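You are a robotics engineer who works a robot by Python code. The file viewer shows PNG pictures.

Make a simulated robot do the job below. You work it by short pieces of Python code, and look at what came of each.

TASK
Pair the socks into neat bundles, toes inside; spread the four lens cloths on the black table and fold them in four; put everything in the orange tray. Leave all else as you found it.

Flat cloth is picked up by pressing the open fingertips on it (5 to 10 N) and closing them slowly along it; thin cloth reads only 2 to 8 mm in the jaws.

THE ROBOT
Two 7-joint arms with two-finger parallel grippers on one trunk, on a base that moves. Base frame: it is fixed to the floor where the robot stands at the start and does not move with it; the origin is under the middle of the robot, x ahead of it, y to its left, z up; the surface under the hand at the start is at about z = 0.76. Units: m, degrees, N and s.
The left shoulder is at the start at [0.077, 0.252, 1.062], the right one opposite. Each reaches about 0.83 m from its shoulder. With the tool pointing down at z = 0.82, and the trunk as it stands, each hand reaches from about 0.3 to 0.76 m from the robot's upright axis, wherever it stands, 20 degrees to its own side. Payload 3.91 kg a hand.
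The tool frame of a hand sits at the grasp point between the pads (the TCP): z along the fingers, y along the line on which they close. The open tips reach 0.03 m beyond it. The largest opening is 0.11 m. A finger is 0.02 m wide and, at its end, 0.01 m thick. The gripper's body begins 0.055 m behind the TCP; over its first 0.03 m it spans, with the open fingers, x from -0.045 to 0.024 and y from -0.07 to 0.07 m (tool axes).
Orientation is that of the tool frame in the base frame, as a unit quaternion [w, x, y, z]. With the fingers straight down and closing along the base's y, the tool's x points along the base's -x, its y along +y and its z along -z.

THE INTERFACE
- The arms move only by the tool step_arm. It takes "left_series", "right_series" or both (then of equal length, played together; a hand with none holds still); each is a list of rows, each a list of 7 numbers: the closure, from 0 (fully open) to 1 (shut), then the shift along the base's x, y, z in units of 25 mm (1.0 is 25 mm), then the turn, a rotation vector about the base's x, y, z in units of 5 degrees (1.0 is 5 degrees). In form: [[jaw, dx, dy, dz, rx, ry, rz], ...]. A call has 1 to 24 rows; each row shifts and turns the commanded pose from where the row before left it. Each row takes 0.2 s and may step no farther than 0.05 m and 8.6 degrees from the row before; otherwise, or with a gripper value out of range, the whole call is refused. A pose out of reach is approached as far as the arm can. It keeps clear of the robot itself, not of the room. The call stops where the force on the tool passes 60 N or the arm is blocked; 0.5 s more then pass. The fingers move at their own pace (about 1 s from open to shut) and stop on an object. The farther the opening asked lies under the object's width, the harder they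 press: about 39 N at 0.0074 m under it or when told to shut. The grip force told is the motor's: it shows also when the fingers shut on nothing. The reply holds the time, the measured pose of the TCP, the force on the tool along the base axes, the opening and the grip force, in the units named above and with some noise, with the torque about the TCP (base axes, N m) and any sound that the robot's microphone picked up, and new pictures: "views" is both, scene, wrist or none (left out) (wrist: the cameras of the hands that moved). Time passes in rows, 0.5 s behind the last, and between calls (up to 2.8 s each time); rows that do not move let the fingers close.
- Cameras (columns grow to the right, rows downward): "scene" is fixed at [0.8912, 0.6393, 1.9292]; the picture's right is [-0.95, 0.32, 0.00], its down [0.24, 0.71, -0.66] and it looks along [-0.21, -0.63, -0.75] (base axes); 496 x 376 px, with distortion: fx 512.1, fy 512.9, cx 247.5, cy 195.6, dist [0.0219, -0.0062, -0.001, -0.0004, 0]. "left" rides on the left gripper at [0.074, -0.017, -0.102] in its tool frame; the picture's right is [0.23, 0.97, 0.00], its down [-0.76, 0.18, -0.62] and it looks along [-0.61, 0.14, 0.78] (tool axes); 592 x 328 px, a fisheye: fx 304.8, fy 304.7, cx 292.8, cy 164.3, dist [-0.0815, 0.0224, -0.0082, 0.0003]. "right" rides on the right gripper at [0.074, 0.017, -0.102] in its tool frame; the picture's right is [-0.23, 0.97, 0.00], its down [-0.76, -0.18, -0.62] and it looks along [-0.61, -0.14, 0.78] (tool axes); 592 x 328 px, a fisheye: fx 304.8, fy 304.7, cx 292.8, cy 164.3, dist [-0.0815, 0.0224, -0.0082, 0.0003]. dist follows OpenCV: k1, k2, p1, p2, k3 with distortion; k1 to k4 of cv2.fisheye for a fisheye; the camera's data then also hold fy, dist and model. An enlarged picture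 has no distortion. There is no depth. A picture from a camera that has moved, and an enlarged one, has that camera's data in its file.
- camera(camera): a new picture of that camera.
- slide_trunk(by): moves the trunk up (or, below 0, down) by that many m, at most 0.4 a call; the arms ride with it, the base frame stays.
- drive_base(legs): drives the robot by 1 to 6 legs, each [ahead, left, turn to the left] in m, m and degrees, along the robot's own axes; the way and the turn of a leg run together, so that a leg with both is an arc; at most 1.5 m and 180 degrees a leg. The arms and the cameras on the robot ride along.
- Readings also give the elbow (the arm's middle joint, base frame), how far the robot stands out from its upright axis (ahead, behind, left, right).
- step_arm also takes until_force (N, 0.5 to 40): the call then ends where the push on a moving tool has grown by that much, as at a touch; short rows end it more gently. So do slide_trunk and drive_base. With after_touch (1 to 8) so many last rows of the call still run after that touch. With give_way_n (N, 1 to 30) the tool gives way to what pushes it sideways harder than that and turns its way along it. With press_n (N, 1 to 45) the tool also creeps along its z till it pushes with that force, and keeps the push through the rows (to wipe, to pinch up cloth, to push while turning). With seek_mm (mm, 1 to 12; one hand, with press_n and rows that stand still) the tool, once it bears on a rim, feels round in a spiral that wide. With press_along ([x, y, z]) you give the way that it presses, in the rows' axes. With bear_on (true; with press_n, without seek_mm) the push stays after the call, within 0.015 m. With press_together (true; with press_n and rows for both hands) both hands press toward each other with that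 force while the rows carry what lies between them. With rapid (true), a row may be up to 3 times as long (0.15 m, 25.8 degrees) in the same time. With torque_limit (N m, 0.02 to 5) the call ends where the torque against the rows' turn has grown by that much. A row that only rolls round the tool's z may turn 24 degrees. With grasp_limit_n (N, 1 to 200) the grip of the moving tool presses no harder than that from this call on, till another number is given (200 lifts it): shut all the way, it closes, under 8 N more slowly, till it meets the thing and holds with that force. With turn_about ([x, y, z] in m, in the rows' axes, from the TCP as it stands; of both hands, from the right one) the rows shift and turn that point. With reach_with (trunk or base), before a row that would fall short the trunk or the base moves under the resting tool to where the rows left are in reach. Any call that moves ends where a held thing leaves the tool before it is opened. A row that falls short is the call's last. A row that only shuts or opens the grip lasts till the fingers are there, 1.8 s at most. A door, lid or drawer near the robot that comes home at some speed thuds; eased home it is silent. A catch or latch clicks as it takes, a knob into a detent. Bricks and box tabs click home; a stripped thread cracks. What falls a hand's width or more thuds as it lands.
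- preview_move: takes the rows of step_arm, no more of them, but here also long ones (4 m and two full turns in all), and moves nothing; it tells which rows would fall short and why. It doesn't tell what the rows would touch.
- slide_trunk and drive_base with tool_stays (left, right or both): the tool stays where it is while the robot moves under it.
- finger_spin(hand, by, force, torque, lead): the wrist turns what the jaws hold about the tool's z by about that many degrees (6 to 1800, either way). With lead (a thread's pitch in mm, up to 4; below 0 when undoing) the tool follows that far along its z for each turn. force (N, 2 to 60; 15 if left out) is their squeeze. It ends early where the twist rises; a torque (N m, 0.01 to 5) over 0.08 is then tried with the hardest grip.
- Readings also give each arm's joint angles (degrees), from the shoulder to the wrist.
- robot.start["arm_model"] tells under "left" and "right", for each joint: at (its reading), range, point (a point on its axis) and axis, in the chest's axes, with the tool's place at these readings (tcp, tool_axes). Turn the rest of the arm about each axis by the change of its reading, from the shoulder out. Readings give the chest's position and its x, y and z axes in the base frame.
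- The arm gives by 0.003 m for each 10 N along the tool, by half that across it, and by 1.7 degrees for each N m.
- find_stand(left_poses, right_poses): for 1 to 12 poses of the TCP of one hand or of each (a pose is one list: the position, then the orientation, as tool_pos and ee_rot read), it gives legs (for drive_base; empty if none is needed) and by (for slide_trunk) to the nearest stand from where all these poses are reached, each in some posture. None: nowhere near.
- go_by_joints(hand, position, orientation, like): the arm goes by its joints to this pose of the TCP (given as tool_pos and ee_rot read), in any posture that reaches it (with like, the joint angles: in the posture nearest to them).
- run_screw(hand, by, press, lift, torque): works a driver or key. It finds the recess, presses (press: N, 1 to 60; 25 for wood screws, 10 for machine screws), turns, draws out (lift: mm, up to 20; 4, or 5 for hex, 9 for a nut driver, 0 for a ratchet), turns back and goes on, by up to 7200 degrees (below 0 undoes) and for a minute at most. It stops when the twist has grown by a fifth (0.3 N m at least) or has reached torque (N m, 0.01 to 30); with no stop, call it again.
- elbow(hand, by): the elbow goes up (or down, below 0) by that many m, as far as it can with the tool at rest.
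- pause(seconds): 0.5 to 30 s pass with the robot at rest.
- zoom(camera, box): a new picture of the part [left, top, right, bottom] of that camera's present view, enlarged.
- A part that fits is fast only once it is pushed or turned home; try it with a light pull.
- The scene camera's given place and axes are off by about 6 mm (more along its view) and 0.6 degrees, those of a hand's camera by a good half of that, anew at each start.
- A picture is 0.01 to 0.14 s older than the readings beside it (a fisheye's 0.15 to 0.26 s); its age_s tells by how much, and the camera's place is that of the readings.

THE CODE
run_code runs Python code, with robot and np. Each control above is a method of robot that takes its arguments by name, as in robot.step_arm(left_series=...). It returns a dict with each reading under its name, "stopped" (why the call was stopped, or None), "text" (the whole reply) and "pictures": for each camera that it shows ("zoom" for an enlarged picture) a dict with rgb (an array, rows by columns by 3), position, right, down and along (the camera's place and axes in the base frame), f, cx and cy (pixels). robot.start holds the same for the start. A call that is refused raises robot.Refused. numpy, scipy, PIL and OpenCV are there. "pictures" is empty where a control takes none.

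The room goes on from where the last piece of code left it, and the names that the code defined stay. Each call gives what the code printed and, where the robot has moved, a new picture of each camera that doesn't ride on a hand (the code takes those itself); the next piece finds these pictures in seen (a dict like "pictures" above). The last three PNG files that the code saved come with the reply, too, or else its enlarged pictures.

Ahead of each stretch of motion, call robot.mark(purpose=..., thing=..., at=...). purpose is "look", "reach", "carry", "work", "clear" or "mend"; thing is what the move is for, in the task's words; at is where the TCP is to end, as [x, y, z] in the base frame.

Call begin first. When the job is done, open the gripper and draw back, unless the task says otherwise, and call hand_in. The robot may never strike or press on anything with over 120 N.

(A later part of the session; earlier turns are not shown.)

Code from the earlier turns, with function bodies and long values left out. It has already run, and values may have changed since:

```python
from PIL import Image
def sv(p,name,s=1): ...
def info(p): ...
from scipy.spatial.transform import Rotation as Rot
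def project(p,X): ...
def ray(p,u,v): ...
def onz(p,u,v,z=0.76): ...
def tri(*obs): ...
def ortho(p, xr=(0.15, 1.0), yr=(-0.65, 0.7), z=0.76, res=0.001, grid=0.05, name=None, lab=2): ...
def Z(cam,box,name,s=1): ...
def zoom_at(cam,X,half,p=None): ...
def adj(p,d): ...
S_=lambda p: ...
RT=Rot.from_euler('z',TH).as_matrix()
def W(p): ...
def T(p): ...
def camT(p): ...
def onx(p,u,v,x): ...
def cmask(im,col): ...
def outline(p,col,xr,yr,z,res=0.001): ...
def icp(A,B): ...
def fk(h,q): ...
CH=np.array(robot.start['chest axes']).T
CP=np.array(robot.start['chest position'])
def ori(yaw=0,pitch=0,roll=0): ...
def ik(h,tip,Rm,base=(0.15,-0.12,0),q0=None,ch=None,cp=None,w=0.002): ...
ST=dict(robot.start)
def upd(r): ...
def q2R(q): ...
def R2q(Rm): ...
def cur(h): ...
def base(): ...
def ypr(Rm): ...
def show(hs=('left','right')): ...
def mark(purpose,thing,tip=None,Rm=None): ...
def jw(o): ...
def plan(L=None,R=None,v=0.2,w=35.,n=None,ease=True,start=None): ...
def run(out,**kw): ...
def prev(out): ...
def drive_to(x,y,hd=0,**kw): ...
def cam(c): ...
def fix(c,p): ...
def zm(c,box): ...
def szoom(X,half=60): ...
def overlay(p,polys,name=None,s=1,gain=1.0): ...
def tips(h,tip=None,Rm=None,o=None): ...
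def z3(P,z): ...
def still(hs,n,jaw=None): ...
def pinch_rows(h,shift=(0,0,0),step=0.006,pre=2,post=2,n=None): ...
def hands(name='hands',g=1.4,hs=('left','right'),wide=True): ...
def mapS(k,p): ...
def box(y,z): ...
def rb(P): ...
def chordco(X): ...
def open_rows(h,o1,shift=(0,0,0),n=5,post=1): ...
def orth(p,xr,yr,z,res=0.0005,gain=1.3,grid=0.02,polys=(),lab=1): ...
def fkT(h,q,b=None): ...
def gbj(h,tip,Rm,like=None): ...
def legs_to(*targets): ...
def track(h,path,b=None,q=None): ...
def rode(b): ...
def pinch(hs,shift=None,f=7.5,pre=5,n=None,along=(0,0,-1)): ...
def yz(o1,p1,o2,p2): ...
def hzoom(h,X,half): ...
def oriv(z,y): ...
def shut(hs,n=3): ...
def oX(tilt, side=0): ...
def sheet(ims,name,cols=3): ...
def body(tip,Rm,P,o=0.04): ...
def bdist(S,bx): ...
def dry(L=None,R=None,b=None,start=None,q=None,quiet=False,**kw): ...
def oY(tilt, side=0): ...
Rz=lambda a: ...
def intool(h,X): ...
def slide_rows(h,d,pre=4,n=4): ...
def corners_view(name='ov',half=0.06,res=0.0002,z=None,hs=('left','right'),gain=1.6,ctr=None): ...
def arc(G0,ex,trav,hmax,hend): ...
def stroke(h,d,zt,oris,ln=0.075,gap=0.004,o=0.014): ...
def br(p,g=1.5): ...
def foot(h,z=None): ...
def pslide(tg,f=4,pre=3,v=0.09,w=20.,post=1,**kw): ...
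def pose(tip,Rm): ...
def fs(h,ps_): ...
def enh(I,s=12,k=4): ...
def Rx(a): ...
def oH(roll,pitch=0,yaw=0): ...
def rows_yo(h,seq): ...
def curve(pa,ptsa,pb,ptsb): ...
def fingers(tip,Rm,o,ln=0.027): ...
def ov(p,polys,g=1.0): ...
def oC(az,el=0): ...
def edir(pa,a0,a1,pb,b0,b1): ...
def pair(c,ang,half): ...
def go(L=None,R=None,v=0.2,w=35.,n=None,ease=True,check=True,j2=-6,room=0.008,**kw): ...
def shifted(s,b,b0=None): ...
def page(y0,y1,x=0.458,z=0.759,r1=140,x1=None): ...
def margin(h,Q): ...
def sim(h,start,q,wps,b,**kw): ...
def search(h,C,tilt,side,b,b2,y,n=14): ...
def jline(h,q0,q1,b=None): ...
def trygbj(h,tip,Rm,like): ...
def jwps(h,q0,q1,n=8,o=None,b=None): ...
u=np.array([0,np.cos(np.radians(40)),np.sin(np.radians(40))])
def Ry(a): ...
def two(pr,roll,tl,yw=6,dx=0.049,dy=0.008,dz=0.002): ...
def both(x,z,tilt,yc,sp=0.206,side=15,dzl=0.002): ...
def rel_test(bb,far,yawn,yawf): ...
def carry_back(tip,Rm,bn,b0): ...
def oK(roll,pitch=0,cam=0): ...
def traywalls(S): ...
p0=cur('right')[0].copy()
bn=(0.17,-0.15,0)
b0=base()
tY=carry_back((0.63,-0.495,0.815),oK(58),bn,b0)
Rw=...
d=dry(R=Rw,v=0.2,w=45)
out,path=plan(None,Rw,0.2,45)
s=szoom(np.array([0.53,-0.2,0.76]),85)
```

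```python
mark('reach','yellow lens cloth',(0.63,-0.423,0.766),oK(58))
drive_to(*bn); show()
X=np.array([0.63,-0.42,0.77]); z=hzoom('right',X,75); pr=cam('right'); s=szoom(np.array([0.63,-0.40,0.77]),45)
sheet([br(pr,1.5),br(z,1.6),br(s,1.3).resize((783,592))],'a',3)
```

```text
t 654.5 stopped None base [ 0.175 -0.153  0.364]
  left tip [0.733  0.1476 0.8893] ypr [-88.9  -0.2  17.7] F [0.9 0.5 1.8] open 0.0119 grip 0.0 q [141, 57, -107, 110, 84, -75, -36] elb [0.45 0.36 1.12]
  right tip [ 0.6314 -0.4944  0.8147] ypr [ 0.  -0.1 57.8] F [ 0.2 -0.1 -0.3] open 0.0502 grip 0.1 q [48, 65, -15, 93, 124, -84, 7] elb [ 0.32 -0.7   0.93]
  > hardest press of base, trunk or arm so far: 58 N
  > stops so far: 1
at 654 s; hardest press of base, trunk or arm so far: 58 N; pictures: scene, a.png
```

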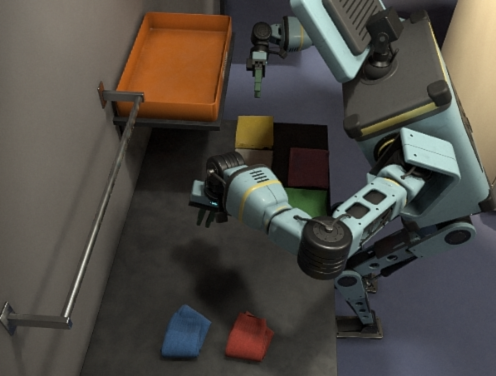

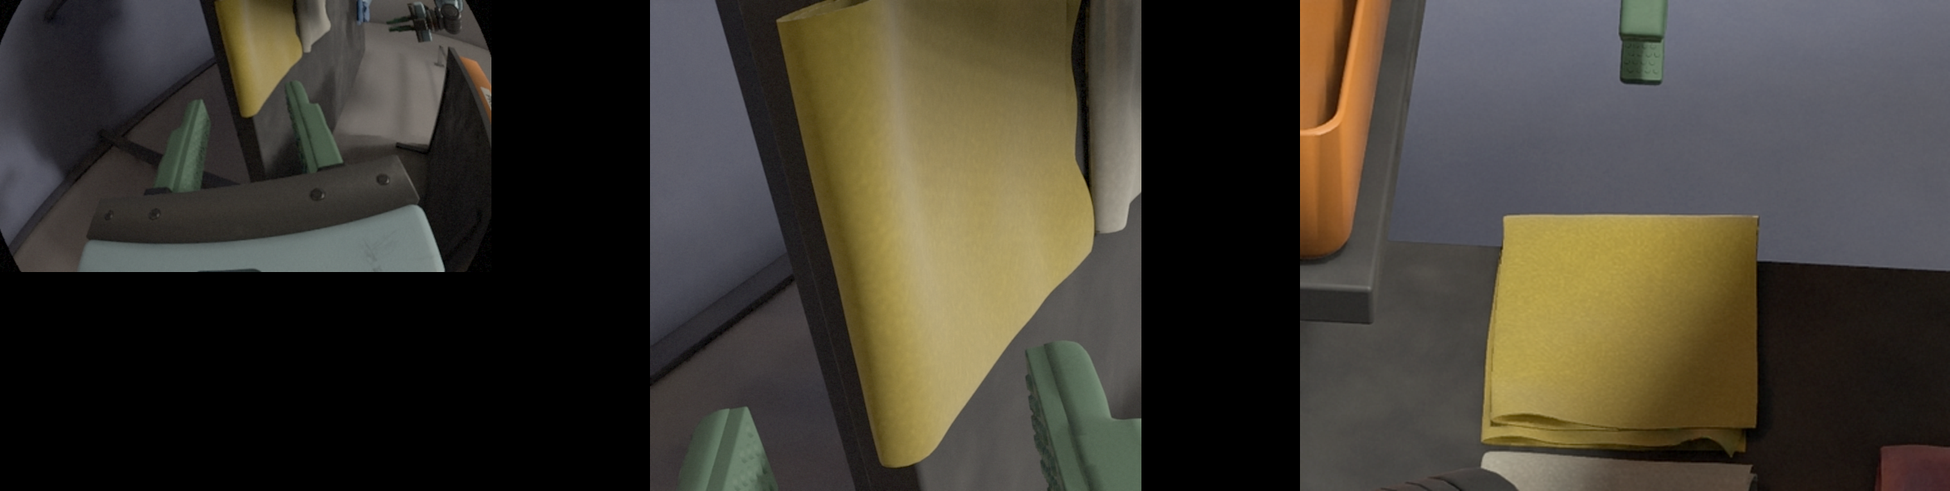

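```python
z=zm('right',[230,0,370,140])
polys=[(np.array([(x,-0.417,0.759) for x in(0.55,0.72)]),(0,255,255)),(np.array([(x,-0.417,0.736) for x in(0.55,0.72)]),(0,255,255))]
for x in(0.57,0.692):
    for yy in(-0.42,-0.43,-0.44): polys.append((np.array([(x,yy,0.755),(x,yy,0.785)]),(255,0,0)))
    for zz in(0.76,0.77,0.78): polys.append((np.array([(x,-0.40,zz),(x,-0.44,zz)]),(0,0,255)))
ov(z,polys,1.7).resize((1184,1184),Image.LANCZOS).save('a.png')
for zz in(0.765,0.775,0.785): print(zz,onz(s,(1758-1300)*496/650,216*496/650,zz).round(4),onz(s,(1504-1300)*496/650,216*496/650,zz).round(4))
print('edge',onz(s,(1800-1300)*496/650,263*496/650,0.76).round(4))
tp,Rm=cur('right'); print([(project(s,tp+Rm[:,1]*sg*0.03)*650/496+[1300,0]).round() for sg in(-1,1)])
```

```text
0.765 [ 0.5709 -0.4345  0.765 ] [ 0.6925 -0.4243  0.765 ]
0.775 [ 0.5708 -0.4227  0.775 ] [ 0.6914 -0.4125  0.775 ]
0.785 [ 0.5707 -0.4108  0.785 ] [ 0.6902 -0.4007  0.785 ]
edge [ 0.5495 -0.4079  0.76  ]
[array([1644.,   70.]), array([1641.,   26.])]
at 654 s; hardest press of base, trunk or arm so far: 58 N; pictures: a.png
```

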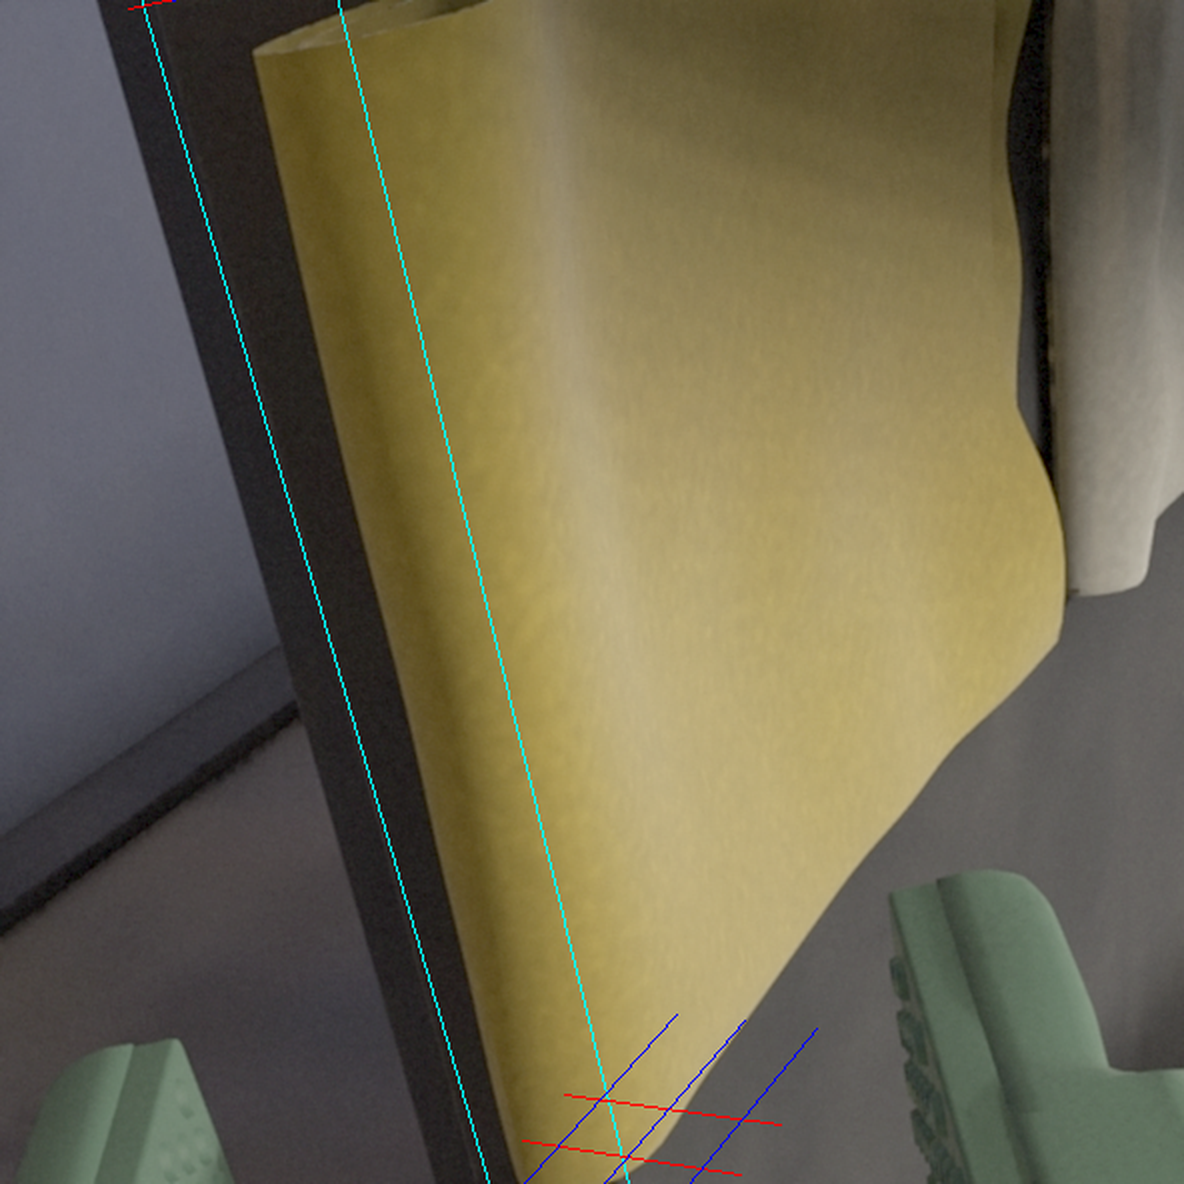

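```python
def dry2(R,**kw):
    d=dry(R=R,**kw); out,path=plan(None,R,start=kw.get('start'),v=kw.get('v',0.2),w=kw.get('w',35))
    Q,E,PP=track('right',path['right'],kw.get('b'),None if kw.get('q') is None else kw['q']['right'])
    tw=[traywalls(body(t,r,P,o=0.006)) for t,r,P in zip(path['right'][0],path['right'][1].as_matrix(),PP)]
    print('   tray',round(min(tw),3),'q',Q[-1].round().astype(int).tolist()); return d
d=dry2([((0.634,-0.45,0.765),oK(90),0.055),((0.634,-0.421,0.763),oK(90))])
W1=[((0.625,-0.425,0.82),oK(85)),((0.595,-0.40,0.95),oK(72)),((0.585,-0.36,1.15),oK(62)),((0.62,-0.28,1.275),oK(58,5)),((0.72,-0.19,1.285),oK(55,8)),((0.785,-0.125,1.275),oK(52,8))]
d=dry2(W1,**d)
W2=[((0.785,-0.115,1.22),oK(48,6)),((0.785,-0.15,1.18),oK(42,4)),((0.785,-0.20,1.125),oK(35,2)),((0.785,-0.228,1.09),oK(32,0))]
d=dry2(W2,**d)
```

```text
right n 8 err 0.0002 min [44, 44, -16, 73, 123, -92, -9] max [48, 65, -15, 93, 137, -84, 7] elb [ 0.33 -0.63  0.83] {}
   hand-hand 0.394
   tray 0.139 q [44, 44, -16, 77, 136, -88, -9]
right n 22 err 0.0002 min [40, 4, -50, 36, 106, -93, -9] max [145, 71, -6, 117, 139, -71, 74] elb [ 0.55 -0.4   1.21] {}
   hand-hand 0.314
   tray 0.063 q [145, 4, -50, 36, 106, -93, 45]
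right n 8 err 0.0001 min [129, 4, -58, 36, 103, -100, 45] max [145, 21, -50, 64, 106, -91, 52] elb [ 0.57 -0.5   1.11] {'shelf': -0.014}
   hand-hand 0.272
   tray 0.021 q [129, 21, -58, 64, 103, -100, 51]
at 654 s; hardest press of base, trunk or arm so far: 58 N; pictures: none, as the robot has not moved
```

```python
go(R=[((0.634,-0.448,0.766),oK(90),0.055)],v=0.12,w=40); show(['right'])
def edgeview(xc,x0,x1,o):
    z=hzoom('right',np.array([xc,-0.43,0.765]),85); polys=[(np.array([(x,-0.417,zz) for x in(xc-0.1,xc+0.1)]),(0,255,255)) for zz in(0.759,0.736)]
    for x in(x0,x1):
        for yy in(-0.42,-0.43,-0.44): polys.append((np.array([(x,yy,0.755),(x,yy,0.785)]),(255,255,255)))
        for zz in(0.76,0.78): polys.append((np.array([(x,-0.41,zz),(x,-0.44,zz)]),(255,255,255)))
    return z,ov(z,polys+fingers(*cur('right'),o),1.7)
z,I=edgeview(0.63,0.577,0.70,0.055); sheet([br(cam('right'),1.6),I],'a',2); I.resize((1184,1184),Image.LANCZOS).save('b.png')
```

```text
t 656.8 stopped None base [ 0.176 -0.153  0.364]
  right tip [ 0.6329 -0.4477  0.7667] ypr [-0.1 -0.  90. ] F [ 0.3 -0.7  0. ] open 0.0554 grip 0.1 q [44, 46, -14, 74, 137, -92, -9] elb [ 0.33 -0.64  0.83]
  > right joints allow a turn about the tool's z of: [190.0, -170.0]
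  > hardest press of base, trunk or arm so far: 58 N
  > stops so far: 1
at 657 s; hardest press of base, trunk or arm so far: 58 N; pictures: scene, a.png, b.png
```

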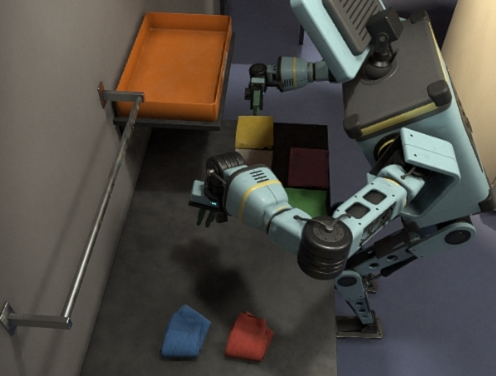

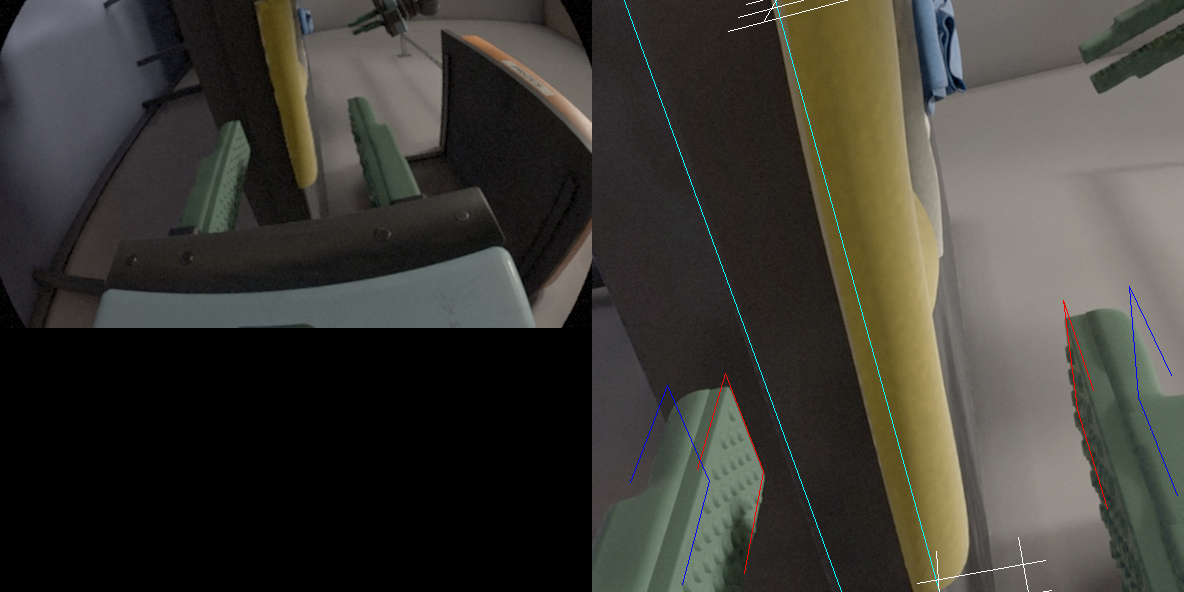

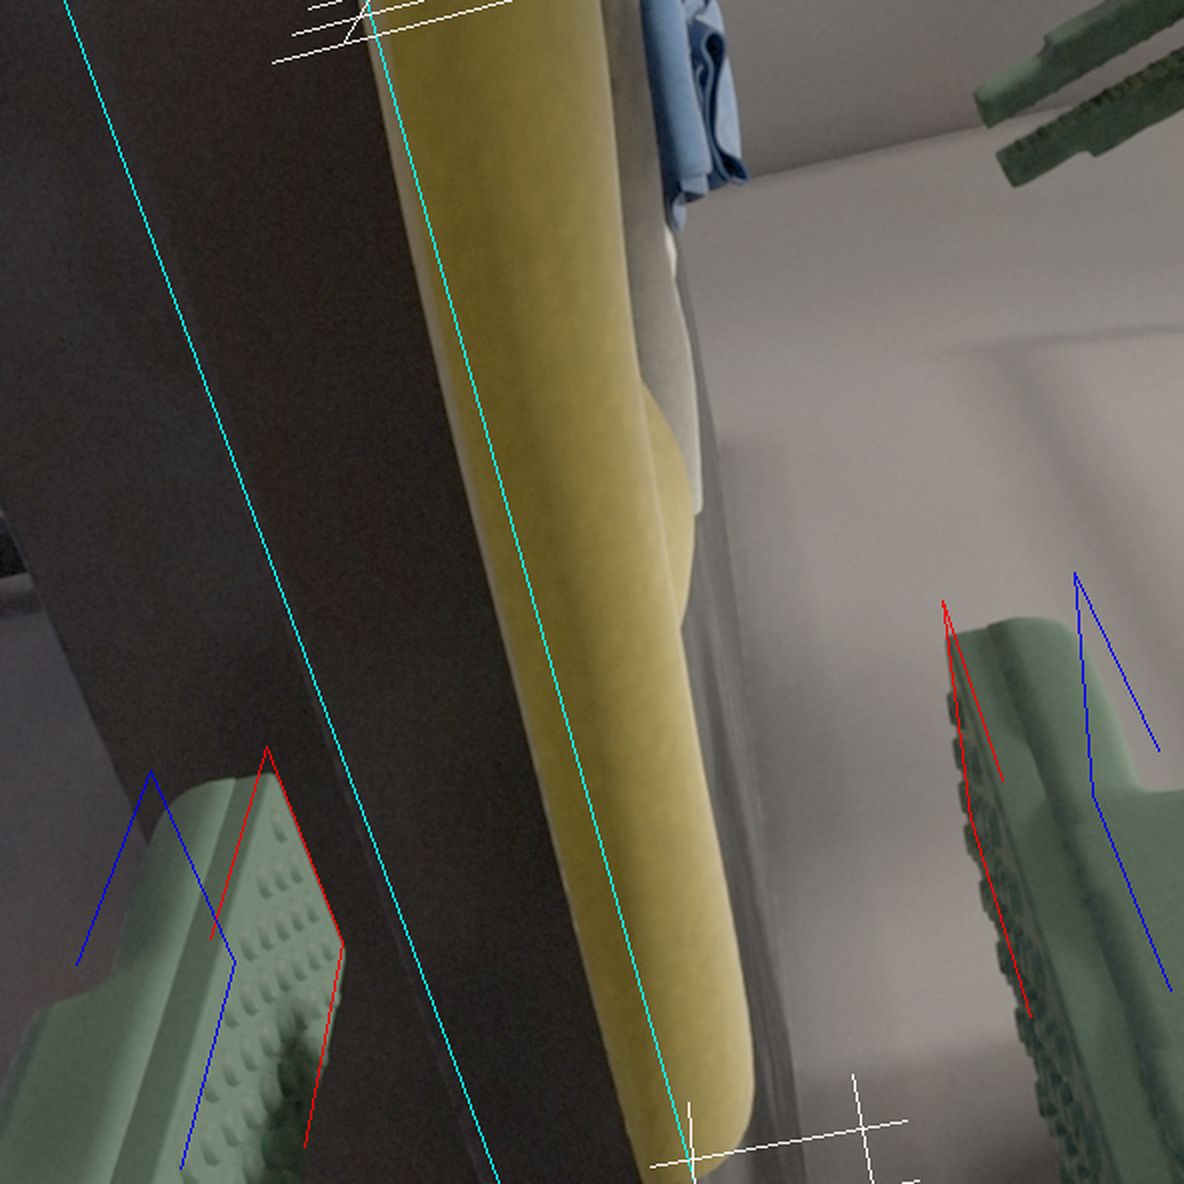

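```python
mark('reach','yellow lens cloth',(0.633,-0.423,0.761),oK(90))
go(R=[((0.633,-0.432,0.754),oK(90),0.064),((0.633,-0.409,0.748),oK(90),0.064),((0.633,-0.408,0.734),oK(90),0.064)],v=0.04); show(['right'])
pslide({'right':[((0.633,-0.4235),None)]},f=2.5,v=0.03,pre=3); show(['right'])
z,I=edgeview(0.63,0.577,0.70,0.064); s=szoom(np.array([0.63,-0.40,0.77]),45); sheet([I,br(s,1.5).resize((783,592))],'a',2)
```

```text
t 659.2 stopped None base [ 0.176 -0.153  0.364]
  right tip [ 0.6331 -0.4078  0.7335] ypr [-0.  -0.1 90.1] F [ 0.1 -0.6  0.4] open 0.0643 grip 0.0 q [44, 41, -16, 73, 133, -89, -11] elb [ 0.34 -0.61  0.82]
  > right joints allow a turn about the tool's z of: [200.0, -170.0]
  > hardest press of base, trunk or arm so far: 58 N
  > stops so far: 1
t 661.2 stopped None base [ 0.176 -0.153  0.364]
  right tip [ 0.6333 -0.4239  0.7281] ypr [-0.  -0.1 90.1] F [-0.2 -0.1  0.1] open 0.0643 grip 0.2 q [45, 41, -16, 70, 134, -92, -13] elb [ 0.34 -0.61  0.82]
  > right joints allow a turn about the tool's z of: [200.0, -170.0]
  > hardest press of base, trunk or arm so far: 58 N
  > stops so far: 1
at 661 s; hardest press of base, trunk or arm so far: 58 N; pictures: scene, a.png
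```

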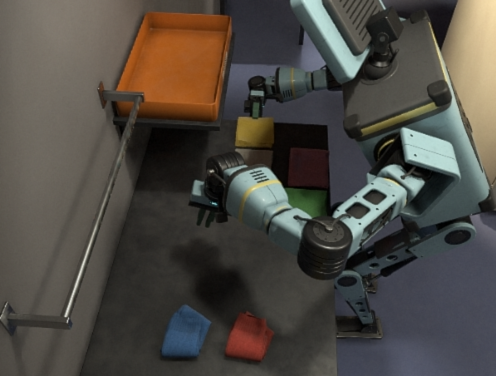

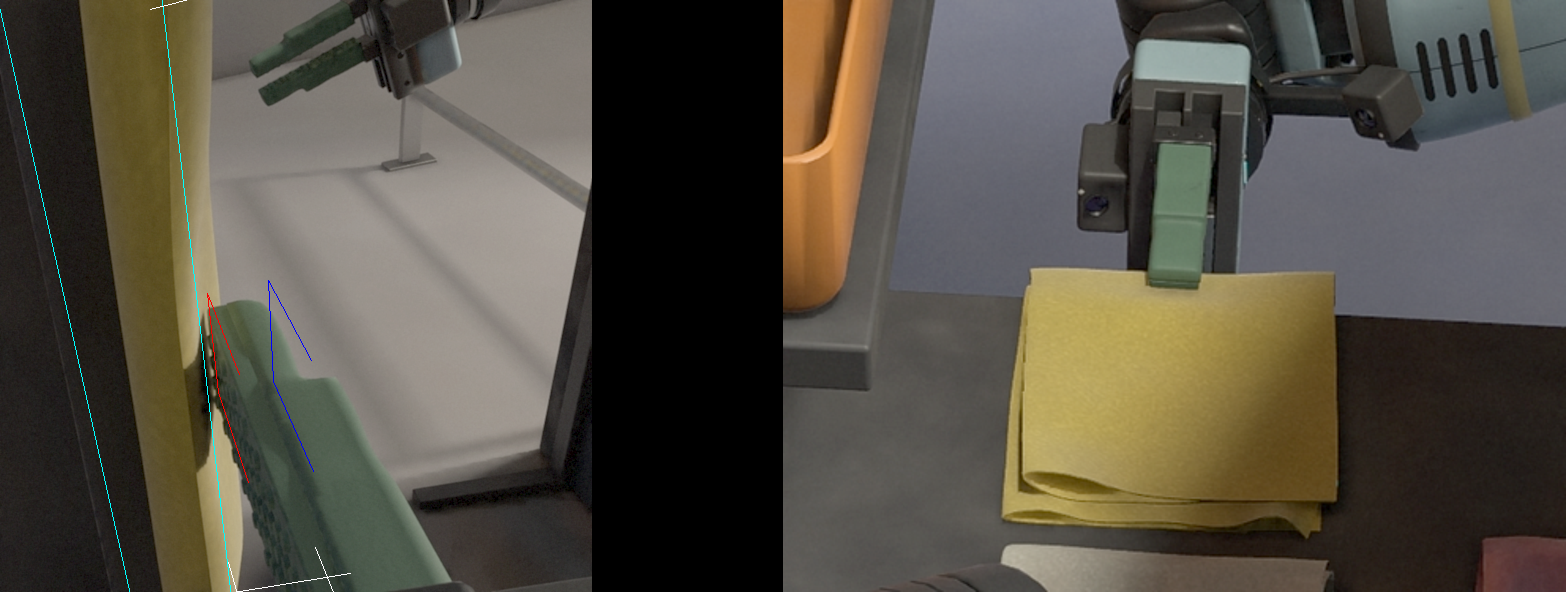

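```python
go(R=[((0.633,-0.421,0.74),oK(90)),((0.633,-0.407,0.741),oK(90)),((0.633,-0.405,0.730),oK(90))],v=0.04)
tp=cur('right')[0].copy()
r=run({'right':rows_yo('right',[(tp-[0,0,0.002*i],0.064) for i in range(1,7)])},until_force=2.5); show(['right'])
pslide({'right':[((0.633,-0.422),None)]},f=3,v=0.04,pre=2,post=0); show(['right'])
z,I=edgeview(0.63,0.577,0.70,0.064); s=szoom(np.array([0.63,-0.40,0.77]),45); sheet([I,br(s,1.5).resize((783,592))],'a',2)
```

```text
STOPPED: stopped in row 3 (right hand): the force on the tool changed by as much as was asked; the commanded pose now lies on the row's line, as far along as the tool got
t 664.1 stopped stopped in row 3 (right hand): the force on the tool changed by as much as was asked; the commanded pose now lies on the row's line, as far along as the tool got base [ 0.176 -0.153  0.364]
  right tip [ 0.6326 -0.4047  0.7288] ypr [ 0.1  0.3 90.2] F [ 0.  -0.3  1.6] open 0.0645 grip 0.6 q [44, 40, -16, 73, 132, -89, -12] elb [ 0.34 -0.61  0.81]
  > right joints allow a turn about the tool's z of: [200.0, -170.0]
  > hardest press of base, trunk or arm so far: 58 N
  > stops so far: 1
  > stopped in row 3 (right hand): the force on the tool changed by as much as was asked; the commanded pose now lies on the row's line, as far along as the tool got
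t 666.0 stopped None base [ 0.176 -0.153  0.364]
  right tip [ 0.6326 -0.422   0.7273] ypr [-0.   0.2 90. ] F [ 0.3 -0.2  0.6] open 0.0643 grip 0.0 q [45, 40, -15, 70, 133, -92, -13] elb [ 0.34 -0.61  0.82]
  > right joints allow a turn about the tool's z of: [200.0, -170.0]
  > hardest press of base, trunk or arm so far: 58 N
  > stops so far: 1
at 667 s; hardest press of base, trunk or arm so far: 58 N; pictures: scene, a.png
```

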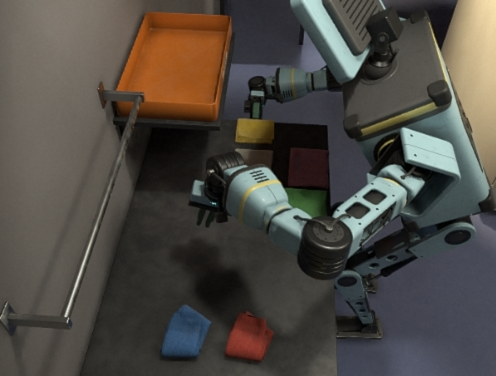

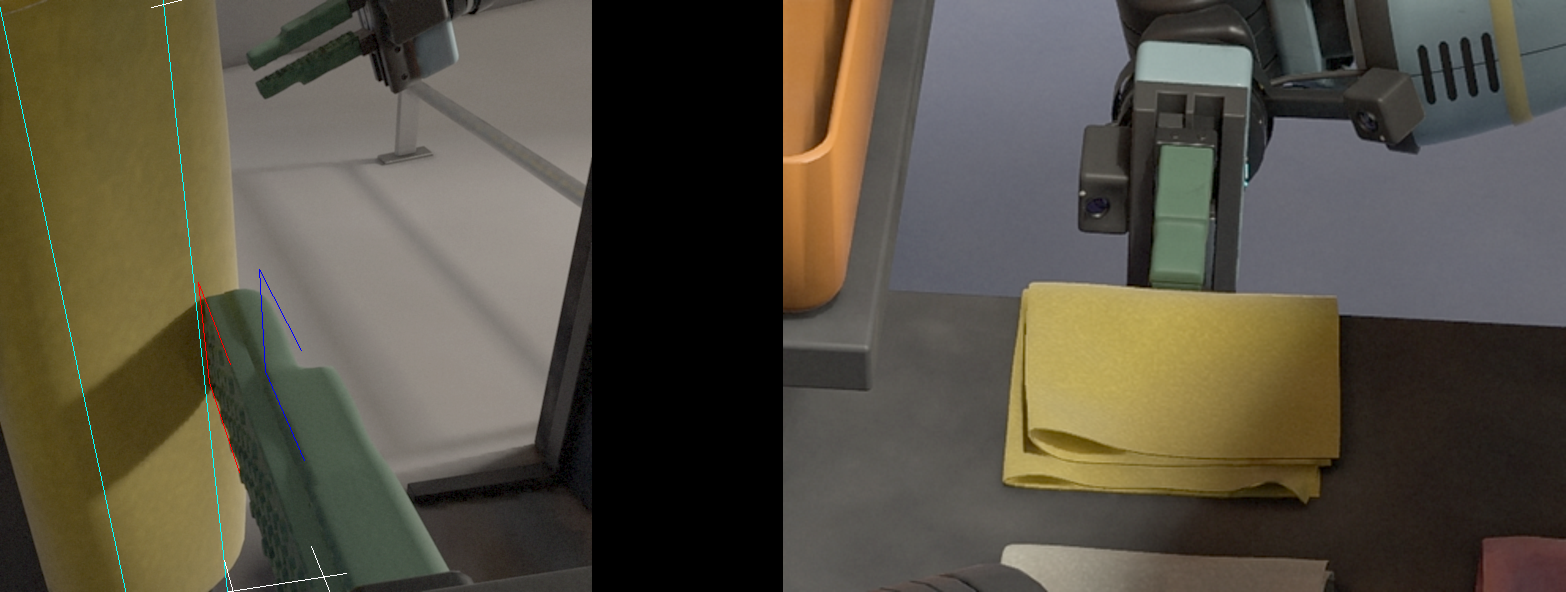

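```python
z=zm('right',[120,0,400,280]); polys=[(np.array([(x,-0.418,zz) for x in(0.56,0.72)]),(0,255,255)) for zz in(0.756,0.733)]
for x in(0.575,0.633,0.70):
    for yy in(-0.42,-0.43,-0.44,-0.45): polys.append((np.array([(x,yy,0.71),(x,yy,0.77)]),(255,255,255)))
    for zz in(0.71,0.73,0.75,0.77): polys.append((np.array([(x,-0.42,zz),(x,-0.45,zz)]),(255,255,255)))
ov(z,polys+fingers(*cur('right'),0.064),1.9).resize((1184,1184),Image.LANCZOS).save('a.png')
zl=hzoom('left',np.array([0.63,-0.40,0.76]),40); print(project(cam('left'),np.array([0.63,-0.40,0.76])))
```

```text
[166.0693 312.3752]
at 667 s; hardest press of base, trunk or arm so far: 58 N; pictures: a.png
```

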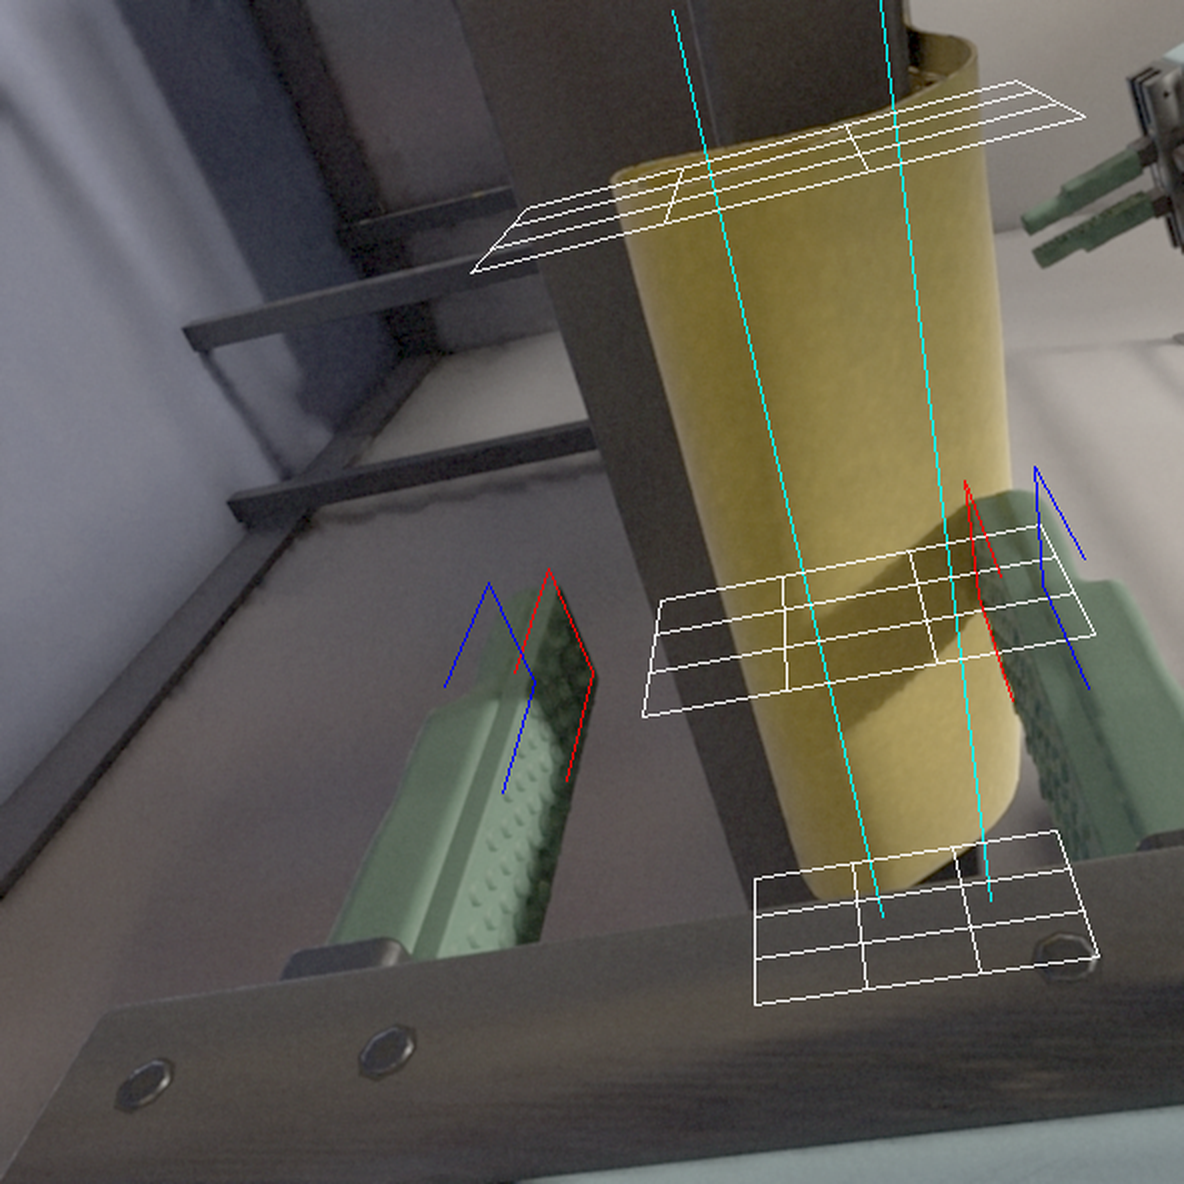

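```python
seq=[((0.633,y,(a+b_)/2),b_-a) for y,a,b_ in((-0.422,0.706,0.7605),(-0.422,0.716,0.762),(-0.424,0.722,0.765),(-0.431,0.728,0.768),(-0.437,0.736,0.772),(-0.439,0.744,0.775),(-0.436,0.751,0.778),(-0.43,0.754,0.778),(-0.425,0.754,0.778))]
run({'right':rows_yo('right',seq)}); show(['right'])
z,I=edgeview(0.63,0.577,0.70,0.024); s=szoom(np.array([0.63,-0.40,0.77]),45); sheet([I,br(s,1.5).resize((783,592))],'a',2)
```

```text
t 668.8 stopped None base [ 0.176 -0.153  0.364]
  right tip [ 0.6336 -0.4253  0.7669] ypr [ 0.1  0.3 89.9] F [-0.1 -0.4 -0.1] open 0.0243 grip 0.1 q [43, 43, -13, 77, 135, -90, -7] elb [ 0.33 -0.63  0.83]
  > right joints allow a turn about the tool's z of: [190.0, -180.0]
  > hardest press of base, trunk or arm so far: 58 N
  > stops so far: 1
at 669 s; hardest press of base, trunk or arm so far: 58 N; pictures: scene, a.png
```

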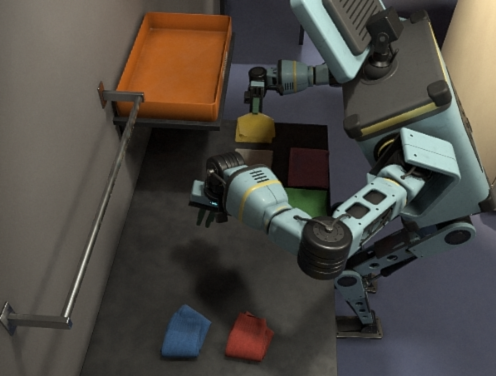

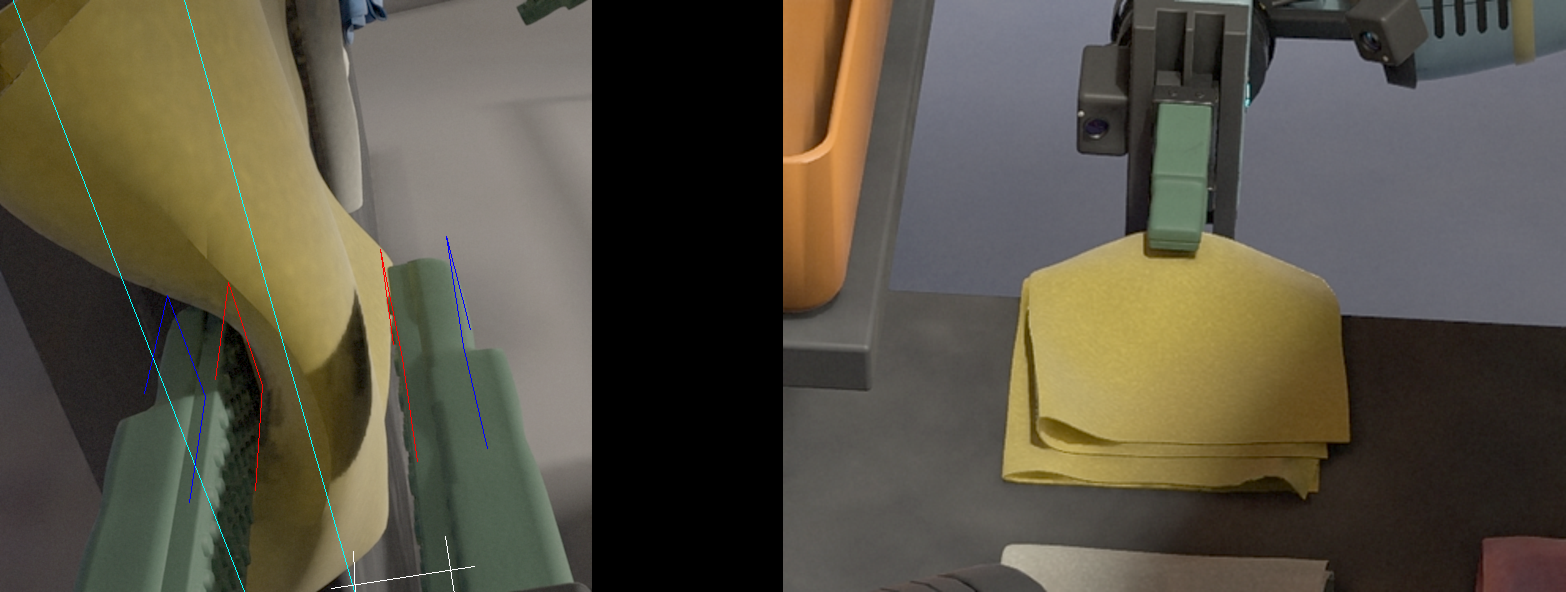

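```python
k=496/783
for nm,(u_,v_),zz in (('bottom far',(1003,479),0.763),('bottom mid',(1170,489),0.762),('bottom near',(1316,492),0.762),('2nd mid',(1170,456),0.766),('top mid',(1170,443),0.768),('top near',(1349,442),0.768),('fold',(1175,232),0.775)):
    print(nm,onz(s,(u_-783)*k,v_*k,zz).round(4))
for rr in(110,115,120):
    d=dry(R=[((0.6336,-0.427,0.766),oK(rr))])
```

```text
bottom far [ 0.6911 -0.2989  0.763 ]
bottom mid [ 0.6274 -0.2997  0.762 ]
bottom near [ 0.572  -0.3027  0.762 ]
2nd mid [ 0.6285 -0.3137  0.766 ]
top mid [ 0.6288 -0.3188  0.768 ]
top near [ 0.5607 -0.3251  0.768 ]
fold [ 0.6349 -0.4345  0.775 ]
right n 5 err 0.0001 min [43, 34, -13, 63, 135, -101, -13] max [45, 43, -12, 77, 145, -90, -7] elb [ 0.35 -0.58  0.8 ] {}
   hand-hand 0.394
right n 6 err 0.0001 min [43, 32, -13, 59, 135, -104, -14] max [46, 43, -11, 77, 147, -90, -7] elb [ 0.35 -0.57  0.79] {}
   hand-hand 0.394
right n 7 err 0.0001 min [43, 29, -13, 55, 135, -107, -14] max [47, 43, -11, 77, 150, -90, -7] elb [ 0.36 -0.56  0.79] {}
   hand-hand 0.394
at 669 s; hardest press of base, trunk or arm so far: 58 N; pictures: none, as the robot has not moved
```

```python
tp=np.array([0.6336,-0.4245,0.7625])
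run({'right':rows_yo('right',[(tp+[0,0,0.002],0.016),(tp,0),(tp,0),(tp,0),(tp,0)])}); show(['right'])
mark('carry','yellow lens cloth',(0.785,-0.235,1.09),oK(32))
if ST['right_opening']>0.0028:
    W1=[((0.628,-0.42,0.81),oK(85)),((0.605,-0.385,0.91),oK(74)),((0.59,-0.36,1.0),oK(66))]
    go(R=W1,v=0.12); show(['right'])
X=cur('right')[0]+[0,0.01,-0.06]; s=szoom(X,50); z=hzoom('right',X,130)
sheet([br(z,1.6),br(s,1.4).resize((783,592))],'a',2)
```

```text
t 669.9 stopped None base [ 0.176 -0.153  0.364]
  right tip [ 0.6335 -0.4244  0.7623] ypr [ 0.1  0.3 89.9] F [ 0.1 -0.5  0.2] open 0.003 grip 39.4 q [44, 43, -13, 76, 134, -90, -8] elb [ 0.33 -0.62  0.82]
  > right joints allow a turn about the tool's z of: [200.0, -170.0]
  > hardest press of base, trunk or arm so far: 58 N
  > stops so far: 1
t 673.0 stopped None base [ 0.176 -0.153  0.364]
  right tip [ 0.5898 -0.3601  0.9999] ypr [-0.1 -0.1 66. ] F [ 0.3  0.  -0.4] open 0.003 grip 39.3 q [62, 65, -12, 120, 130, -73, 42] elb [ 0.35 -0.7   0.95]
  > right joints allow a turn about the tool's z of: [140.0, -230.0]
  > hardest press of base, trunk or arm so far: 58 N
  > stops so far: 1
at 673 s; hardest press of base, trunk or arm so far: 58 N; pictures: scene, a.png
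```

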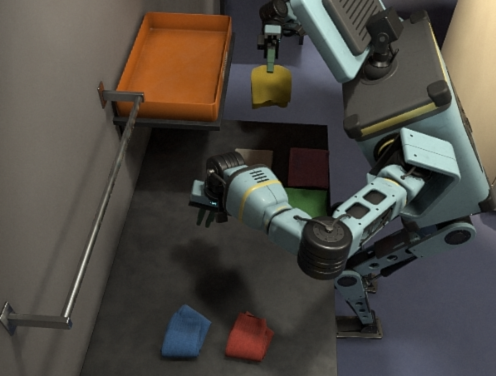

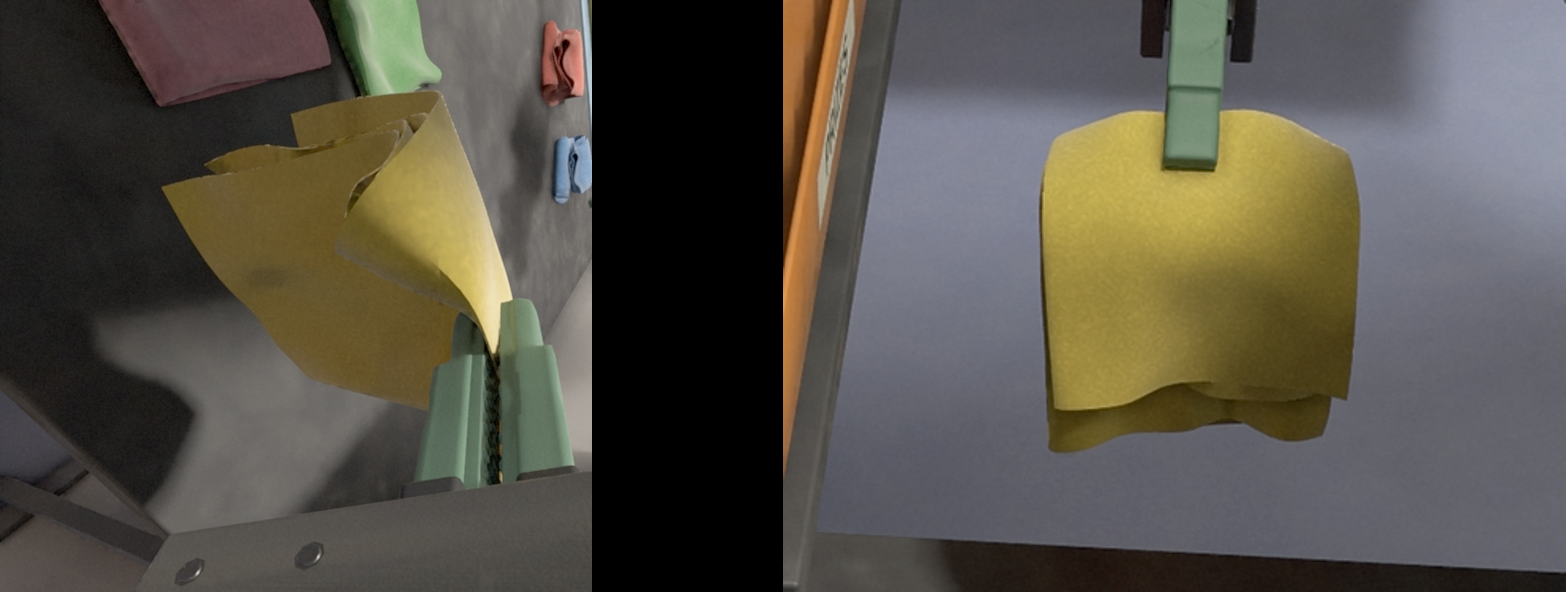

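```python
xa=0.788
W1=[((0.595,-0.33,1.16),oK(66)),((0.635,-0.26,1.275),oK(66,3)),((0.72,-0.17,1.285),oK(66,3)),((xa,-0.098,1.272),oK(66,0))]
d=dry2(W1,v=0.16)
W2=[((xa,-0.095,1.205),oK(64)),((xa,-0.135,1.175),oK(60)),((xa,-0.178,1.135),oK(55)),((xa,-0.212,1.108),oK(51)),((xa,-0.216,1.09),oK(50))]
d=dry2(W2,**d)
out,path=plan(None,W1,0.16,35); print(prev(out))
```

```text
right n 19 err 0.0001 min [62, 4, -44, 41, 112, -85, 42] max [137, 66, -12, 120, 132, -72, 74] elb [ 0.57 -0.41  1.17] {'shelf': 0.058}
   hand-hand 0.291
   tray 0.064 q [137, 4, -44, 41, 112, -84, 50]
right n 8 err 0.0002 min [119, 4, -50, 41, 108, -89, 50] max [137, 25, -44, 70, 112, -80, 53] elb [ 0.57 -0.52  1.06] {'shelf': -0.033}
   hand-hand 0.262
   tray -0.016 q [119, 25, -50, 70, 108, -89, 50]
every row is in reach
at 673 s; hardest press of base, trunk or arm so far: 58 N; pictures: scene
```

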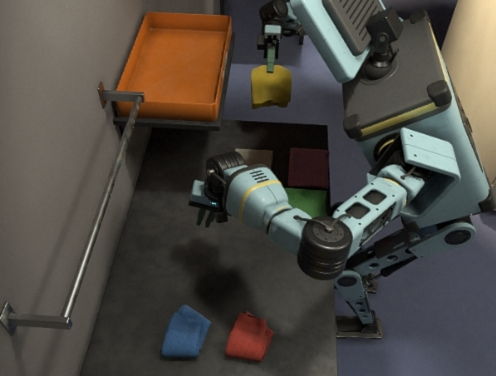

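```python
upd(robot.slide_trunk(by=0.12)); show(); print(CP,np.round(CH,2)); print([l for l in ST['text'].split('\n') if 'chest' in l or 'trunk' in l or 'stands' in l])
W1=[((0.60,-0.30,1.22),oK(66)),((0.65,-0.24,1.28),oK(66,3)),((0.725,-0.165,1.285),oK(66,3)),((xa,-0.098,1.272),oK(66,0))]
d=dry2(W1,v=0.16); d=dry2(W2,**d)
```

```text
t 675.3 stopped None base [ 0.176 -0.153  0.364]
  left tip [0.7333 0.1474 1.008 ] ypr [-88.9  -0.1  17.8] F [0.7 0.3 1.8] open 0.0119 grip 0.1 q [98, 52, -66, 103, 71, -93, -43] elb [0.45 0.35 1.14]
  right tip [ 0.5908 -0.3603  1.119 ] ypr [-0.1 -0.1 66. ] F [-0.2 -0.2 -0.2] open 0.003 grip 38.7 q [55, 57, -12, 114, 124, -79, 44] elb [ 0.36 -0.68  1.05]
  > hardest press of base, trunk or arm so far: 58 N
  > stops so far: 1
[ 0.0601 -0.      1.0731] [[ 0.85  0.    0.53]
 [ 0.    1.    0.  ]
 [-0.53  0.    0.85]]
['trunk travel left (down, up): [-0.444, 0.07]', 'stands out: [0.59, 0.28, 0.58, 0.61]', 'chest position: [0.1295, -0.222, 1.1928]', 'chest axes: [[0.8543, -0.3687, -0.3664], [0.3962, 0.9182, 0.0], [0.3364, -0.1452, 0.9305]]', 'hardest press of base, trunk or arm so far: 58 N']
right n 15 err 0.0001 min [87, 4, -42, 41, 110, -86, 51] max [137, 58, -13, 114, 131, -83, 76] elb [ 0.57 -0.4   1.17] {'shelf': 0.056}
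   hand-hand 0.246
   tray 0.066 q [137, 4, -42, 41, 110, -85, 51]
right n 8 err 0.0002 min [118, 4, -48, 41, 107, -90, 50] max [137, 24, -42, 70, 110, -81, 54] elb [ 0.57 -0.52  1.06] {'shelf': -0.033}
   hand-hand 0.23
   tray -0.018 q [118, 24, -48, 70, 107, -90, 50]
at 676 s; hardest press of base, trunk or arm so far: 58 N; pictures: scene
```

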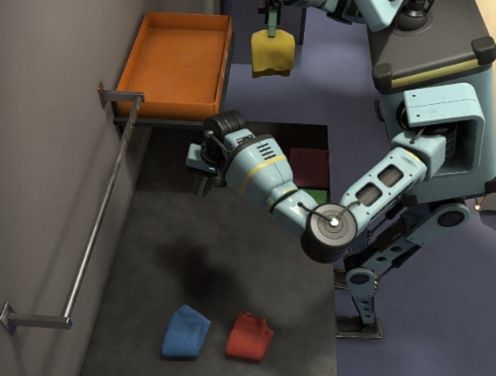

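```python
print([k_ for k_ in ST if 'chest' in k_]); CH0,CP0=CH.copy(),CP.copy()
def setchest():
    global CH,CP
    b=base(); Rb=Rz(b[2])
    CP=Rb.T@(T(ST['chest position'])-[b[0],b[1],0]); CH=Rb.T@RT.T@np.array(ST['chest axes']).T
setchest(); print(CP.round(4),CH.round(3))
for h in('left','right'):
    b=base(); p_,Rq_,pts,_=fk(h,np.array(ST[h+'_joint angles'],float)); print(h,(Rz(b[2])@(CH@p_+CP)+[b[0],b[1],0]).round(3),T(ST[h+'_tool_pos']).round(3),'shoulder',(Rz(b[2])@(CH@pts[1]+CP)+[b[0],b[1],0]).round(3))
d=dry2(W1,v=0.16); d=dry2(W2,**d)
for tp in((0.63,-0.423,0.762),(0.45,-0.423,0.762)):
    print(ik('right',tp,oK(90),base(),np.array([50,45,-20,70,135,-90,-9.]))[:2])
```

```text
['chest position', 'chest axes']
[0.0317 0.0007 1.1928] [[ 0.93   0.002  0.366]
 [-0.002  1.    -0.001]
 [-0.366  0.     0.93 ]]
left [0.724 0.147 1.036] [0.724 0.147 1.037] shoulder [0.225 0.1   1.185]
right [ 0.591 -0.388  1.131] [ 0.591 -0.388  1.131] shoulder [ 0.227 -0.404  1.185]
right n 15 err 0.0001 min [55, 7, -42, 54, 105, -81, 45] max [109, 57, -12, 115, 124, -79, 66] elb [ 0.56 -0.43  1.2 ] {}
   hand-hand 0.246
   tray 0.077 q [109, 7, -42, 54, 105, -79, 47]
right n 8 err 0.0002 min [95, 7, -47, 54, 100, -85, 40] max [109, 23, -42, 68, 105, -77, 47] elb [ 0.53 -0.51  1.11] {'shelf': -0.033}
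   hand-hand 0.23
   tray 0.012 q [95, 23, -47, 68, 100, -85, 40]
(array([  50.4172,   30.6136,  -28.6671,   32.0563,  129.5153, -102.0825,  -32.5846]), 7.177973958255859e-07)
(array([ 11.1177,  50.1949, -24.6925,  78.0746, 144.3484, -83.919 , -37.0407]), 7.879209559502821e-07)
at 676 s; hardest press of base, trunk or arm so far: 58 N; pictures: none, as the robot has not moved
```

```python
def got(R,tmin=0.008,**kw):
    out,path=plan(None,R,kw.get('v',0.2),kw.get('w',35)); Q,E,PP=track('right',path['right'])
    tw=min(traywalls(body(t,r,P,o=0.006)) for t,r,P in zip(path['right'][0],path['right'][1].as_matrix(),PP))
    if tw<tmin: raise RuntimeError('tray clearance %.3f'%tw)
    r=go(R=R,room=None,**kw); setchest(); return r
got(W1,v=0.15); show(['right'])
X=cur('right')[0]+[0,0.01,-0.08]; s=szoom(X,75); z=hzoom('right',X,140)
sheet([br(z,1.4),br(s,1.2).resize((783,592))],'a',2)
d=dry2(W2)
```

```text
t 679.3 stopped None base [ 0.176 -0.153  0.364]
  right tip [ 0.7868 -0.0977  1.273 ] ypr [ 0.3  0.  65.9] F [-0.3 -0.1 -0.2] open 0.003 grip 39.3 q [109, 7, -40, 54, 104, -80, 47] elb [ 0.56 -0.42  1.19]
  > right joints allow a turn about the tool's z of: [130.0, -220.0]
  > hardest press of base, trunk or arm so far: 58 N
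  > stops so far: 1
right n 8 err 0.0002 min [94, 7, -46, 54, 99, -86, 40] max [109, 23, -40, 68, 104, -78, 47] elb [ 0.53 -0.51  1.11] {'shelf': -0.033}
   hand-hand 0.23
   tray 0.011 q [94, 23, -46, 68, 99, -85, 40]
at 680 s; hardest press of base, trunk or arm so far: 58 N; pictures: scene, a.png
```

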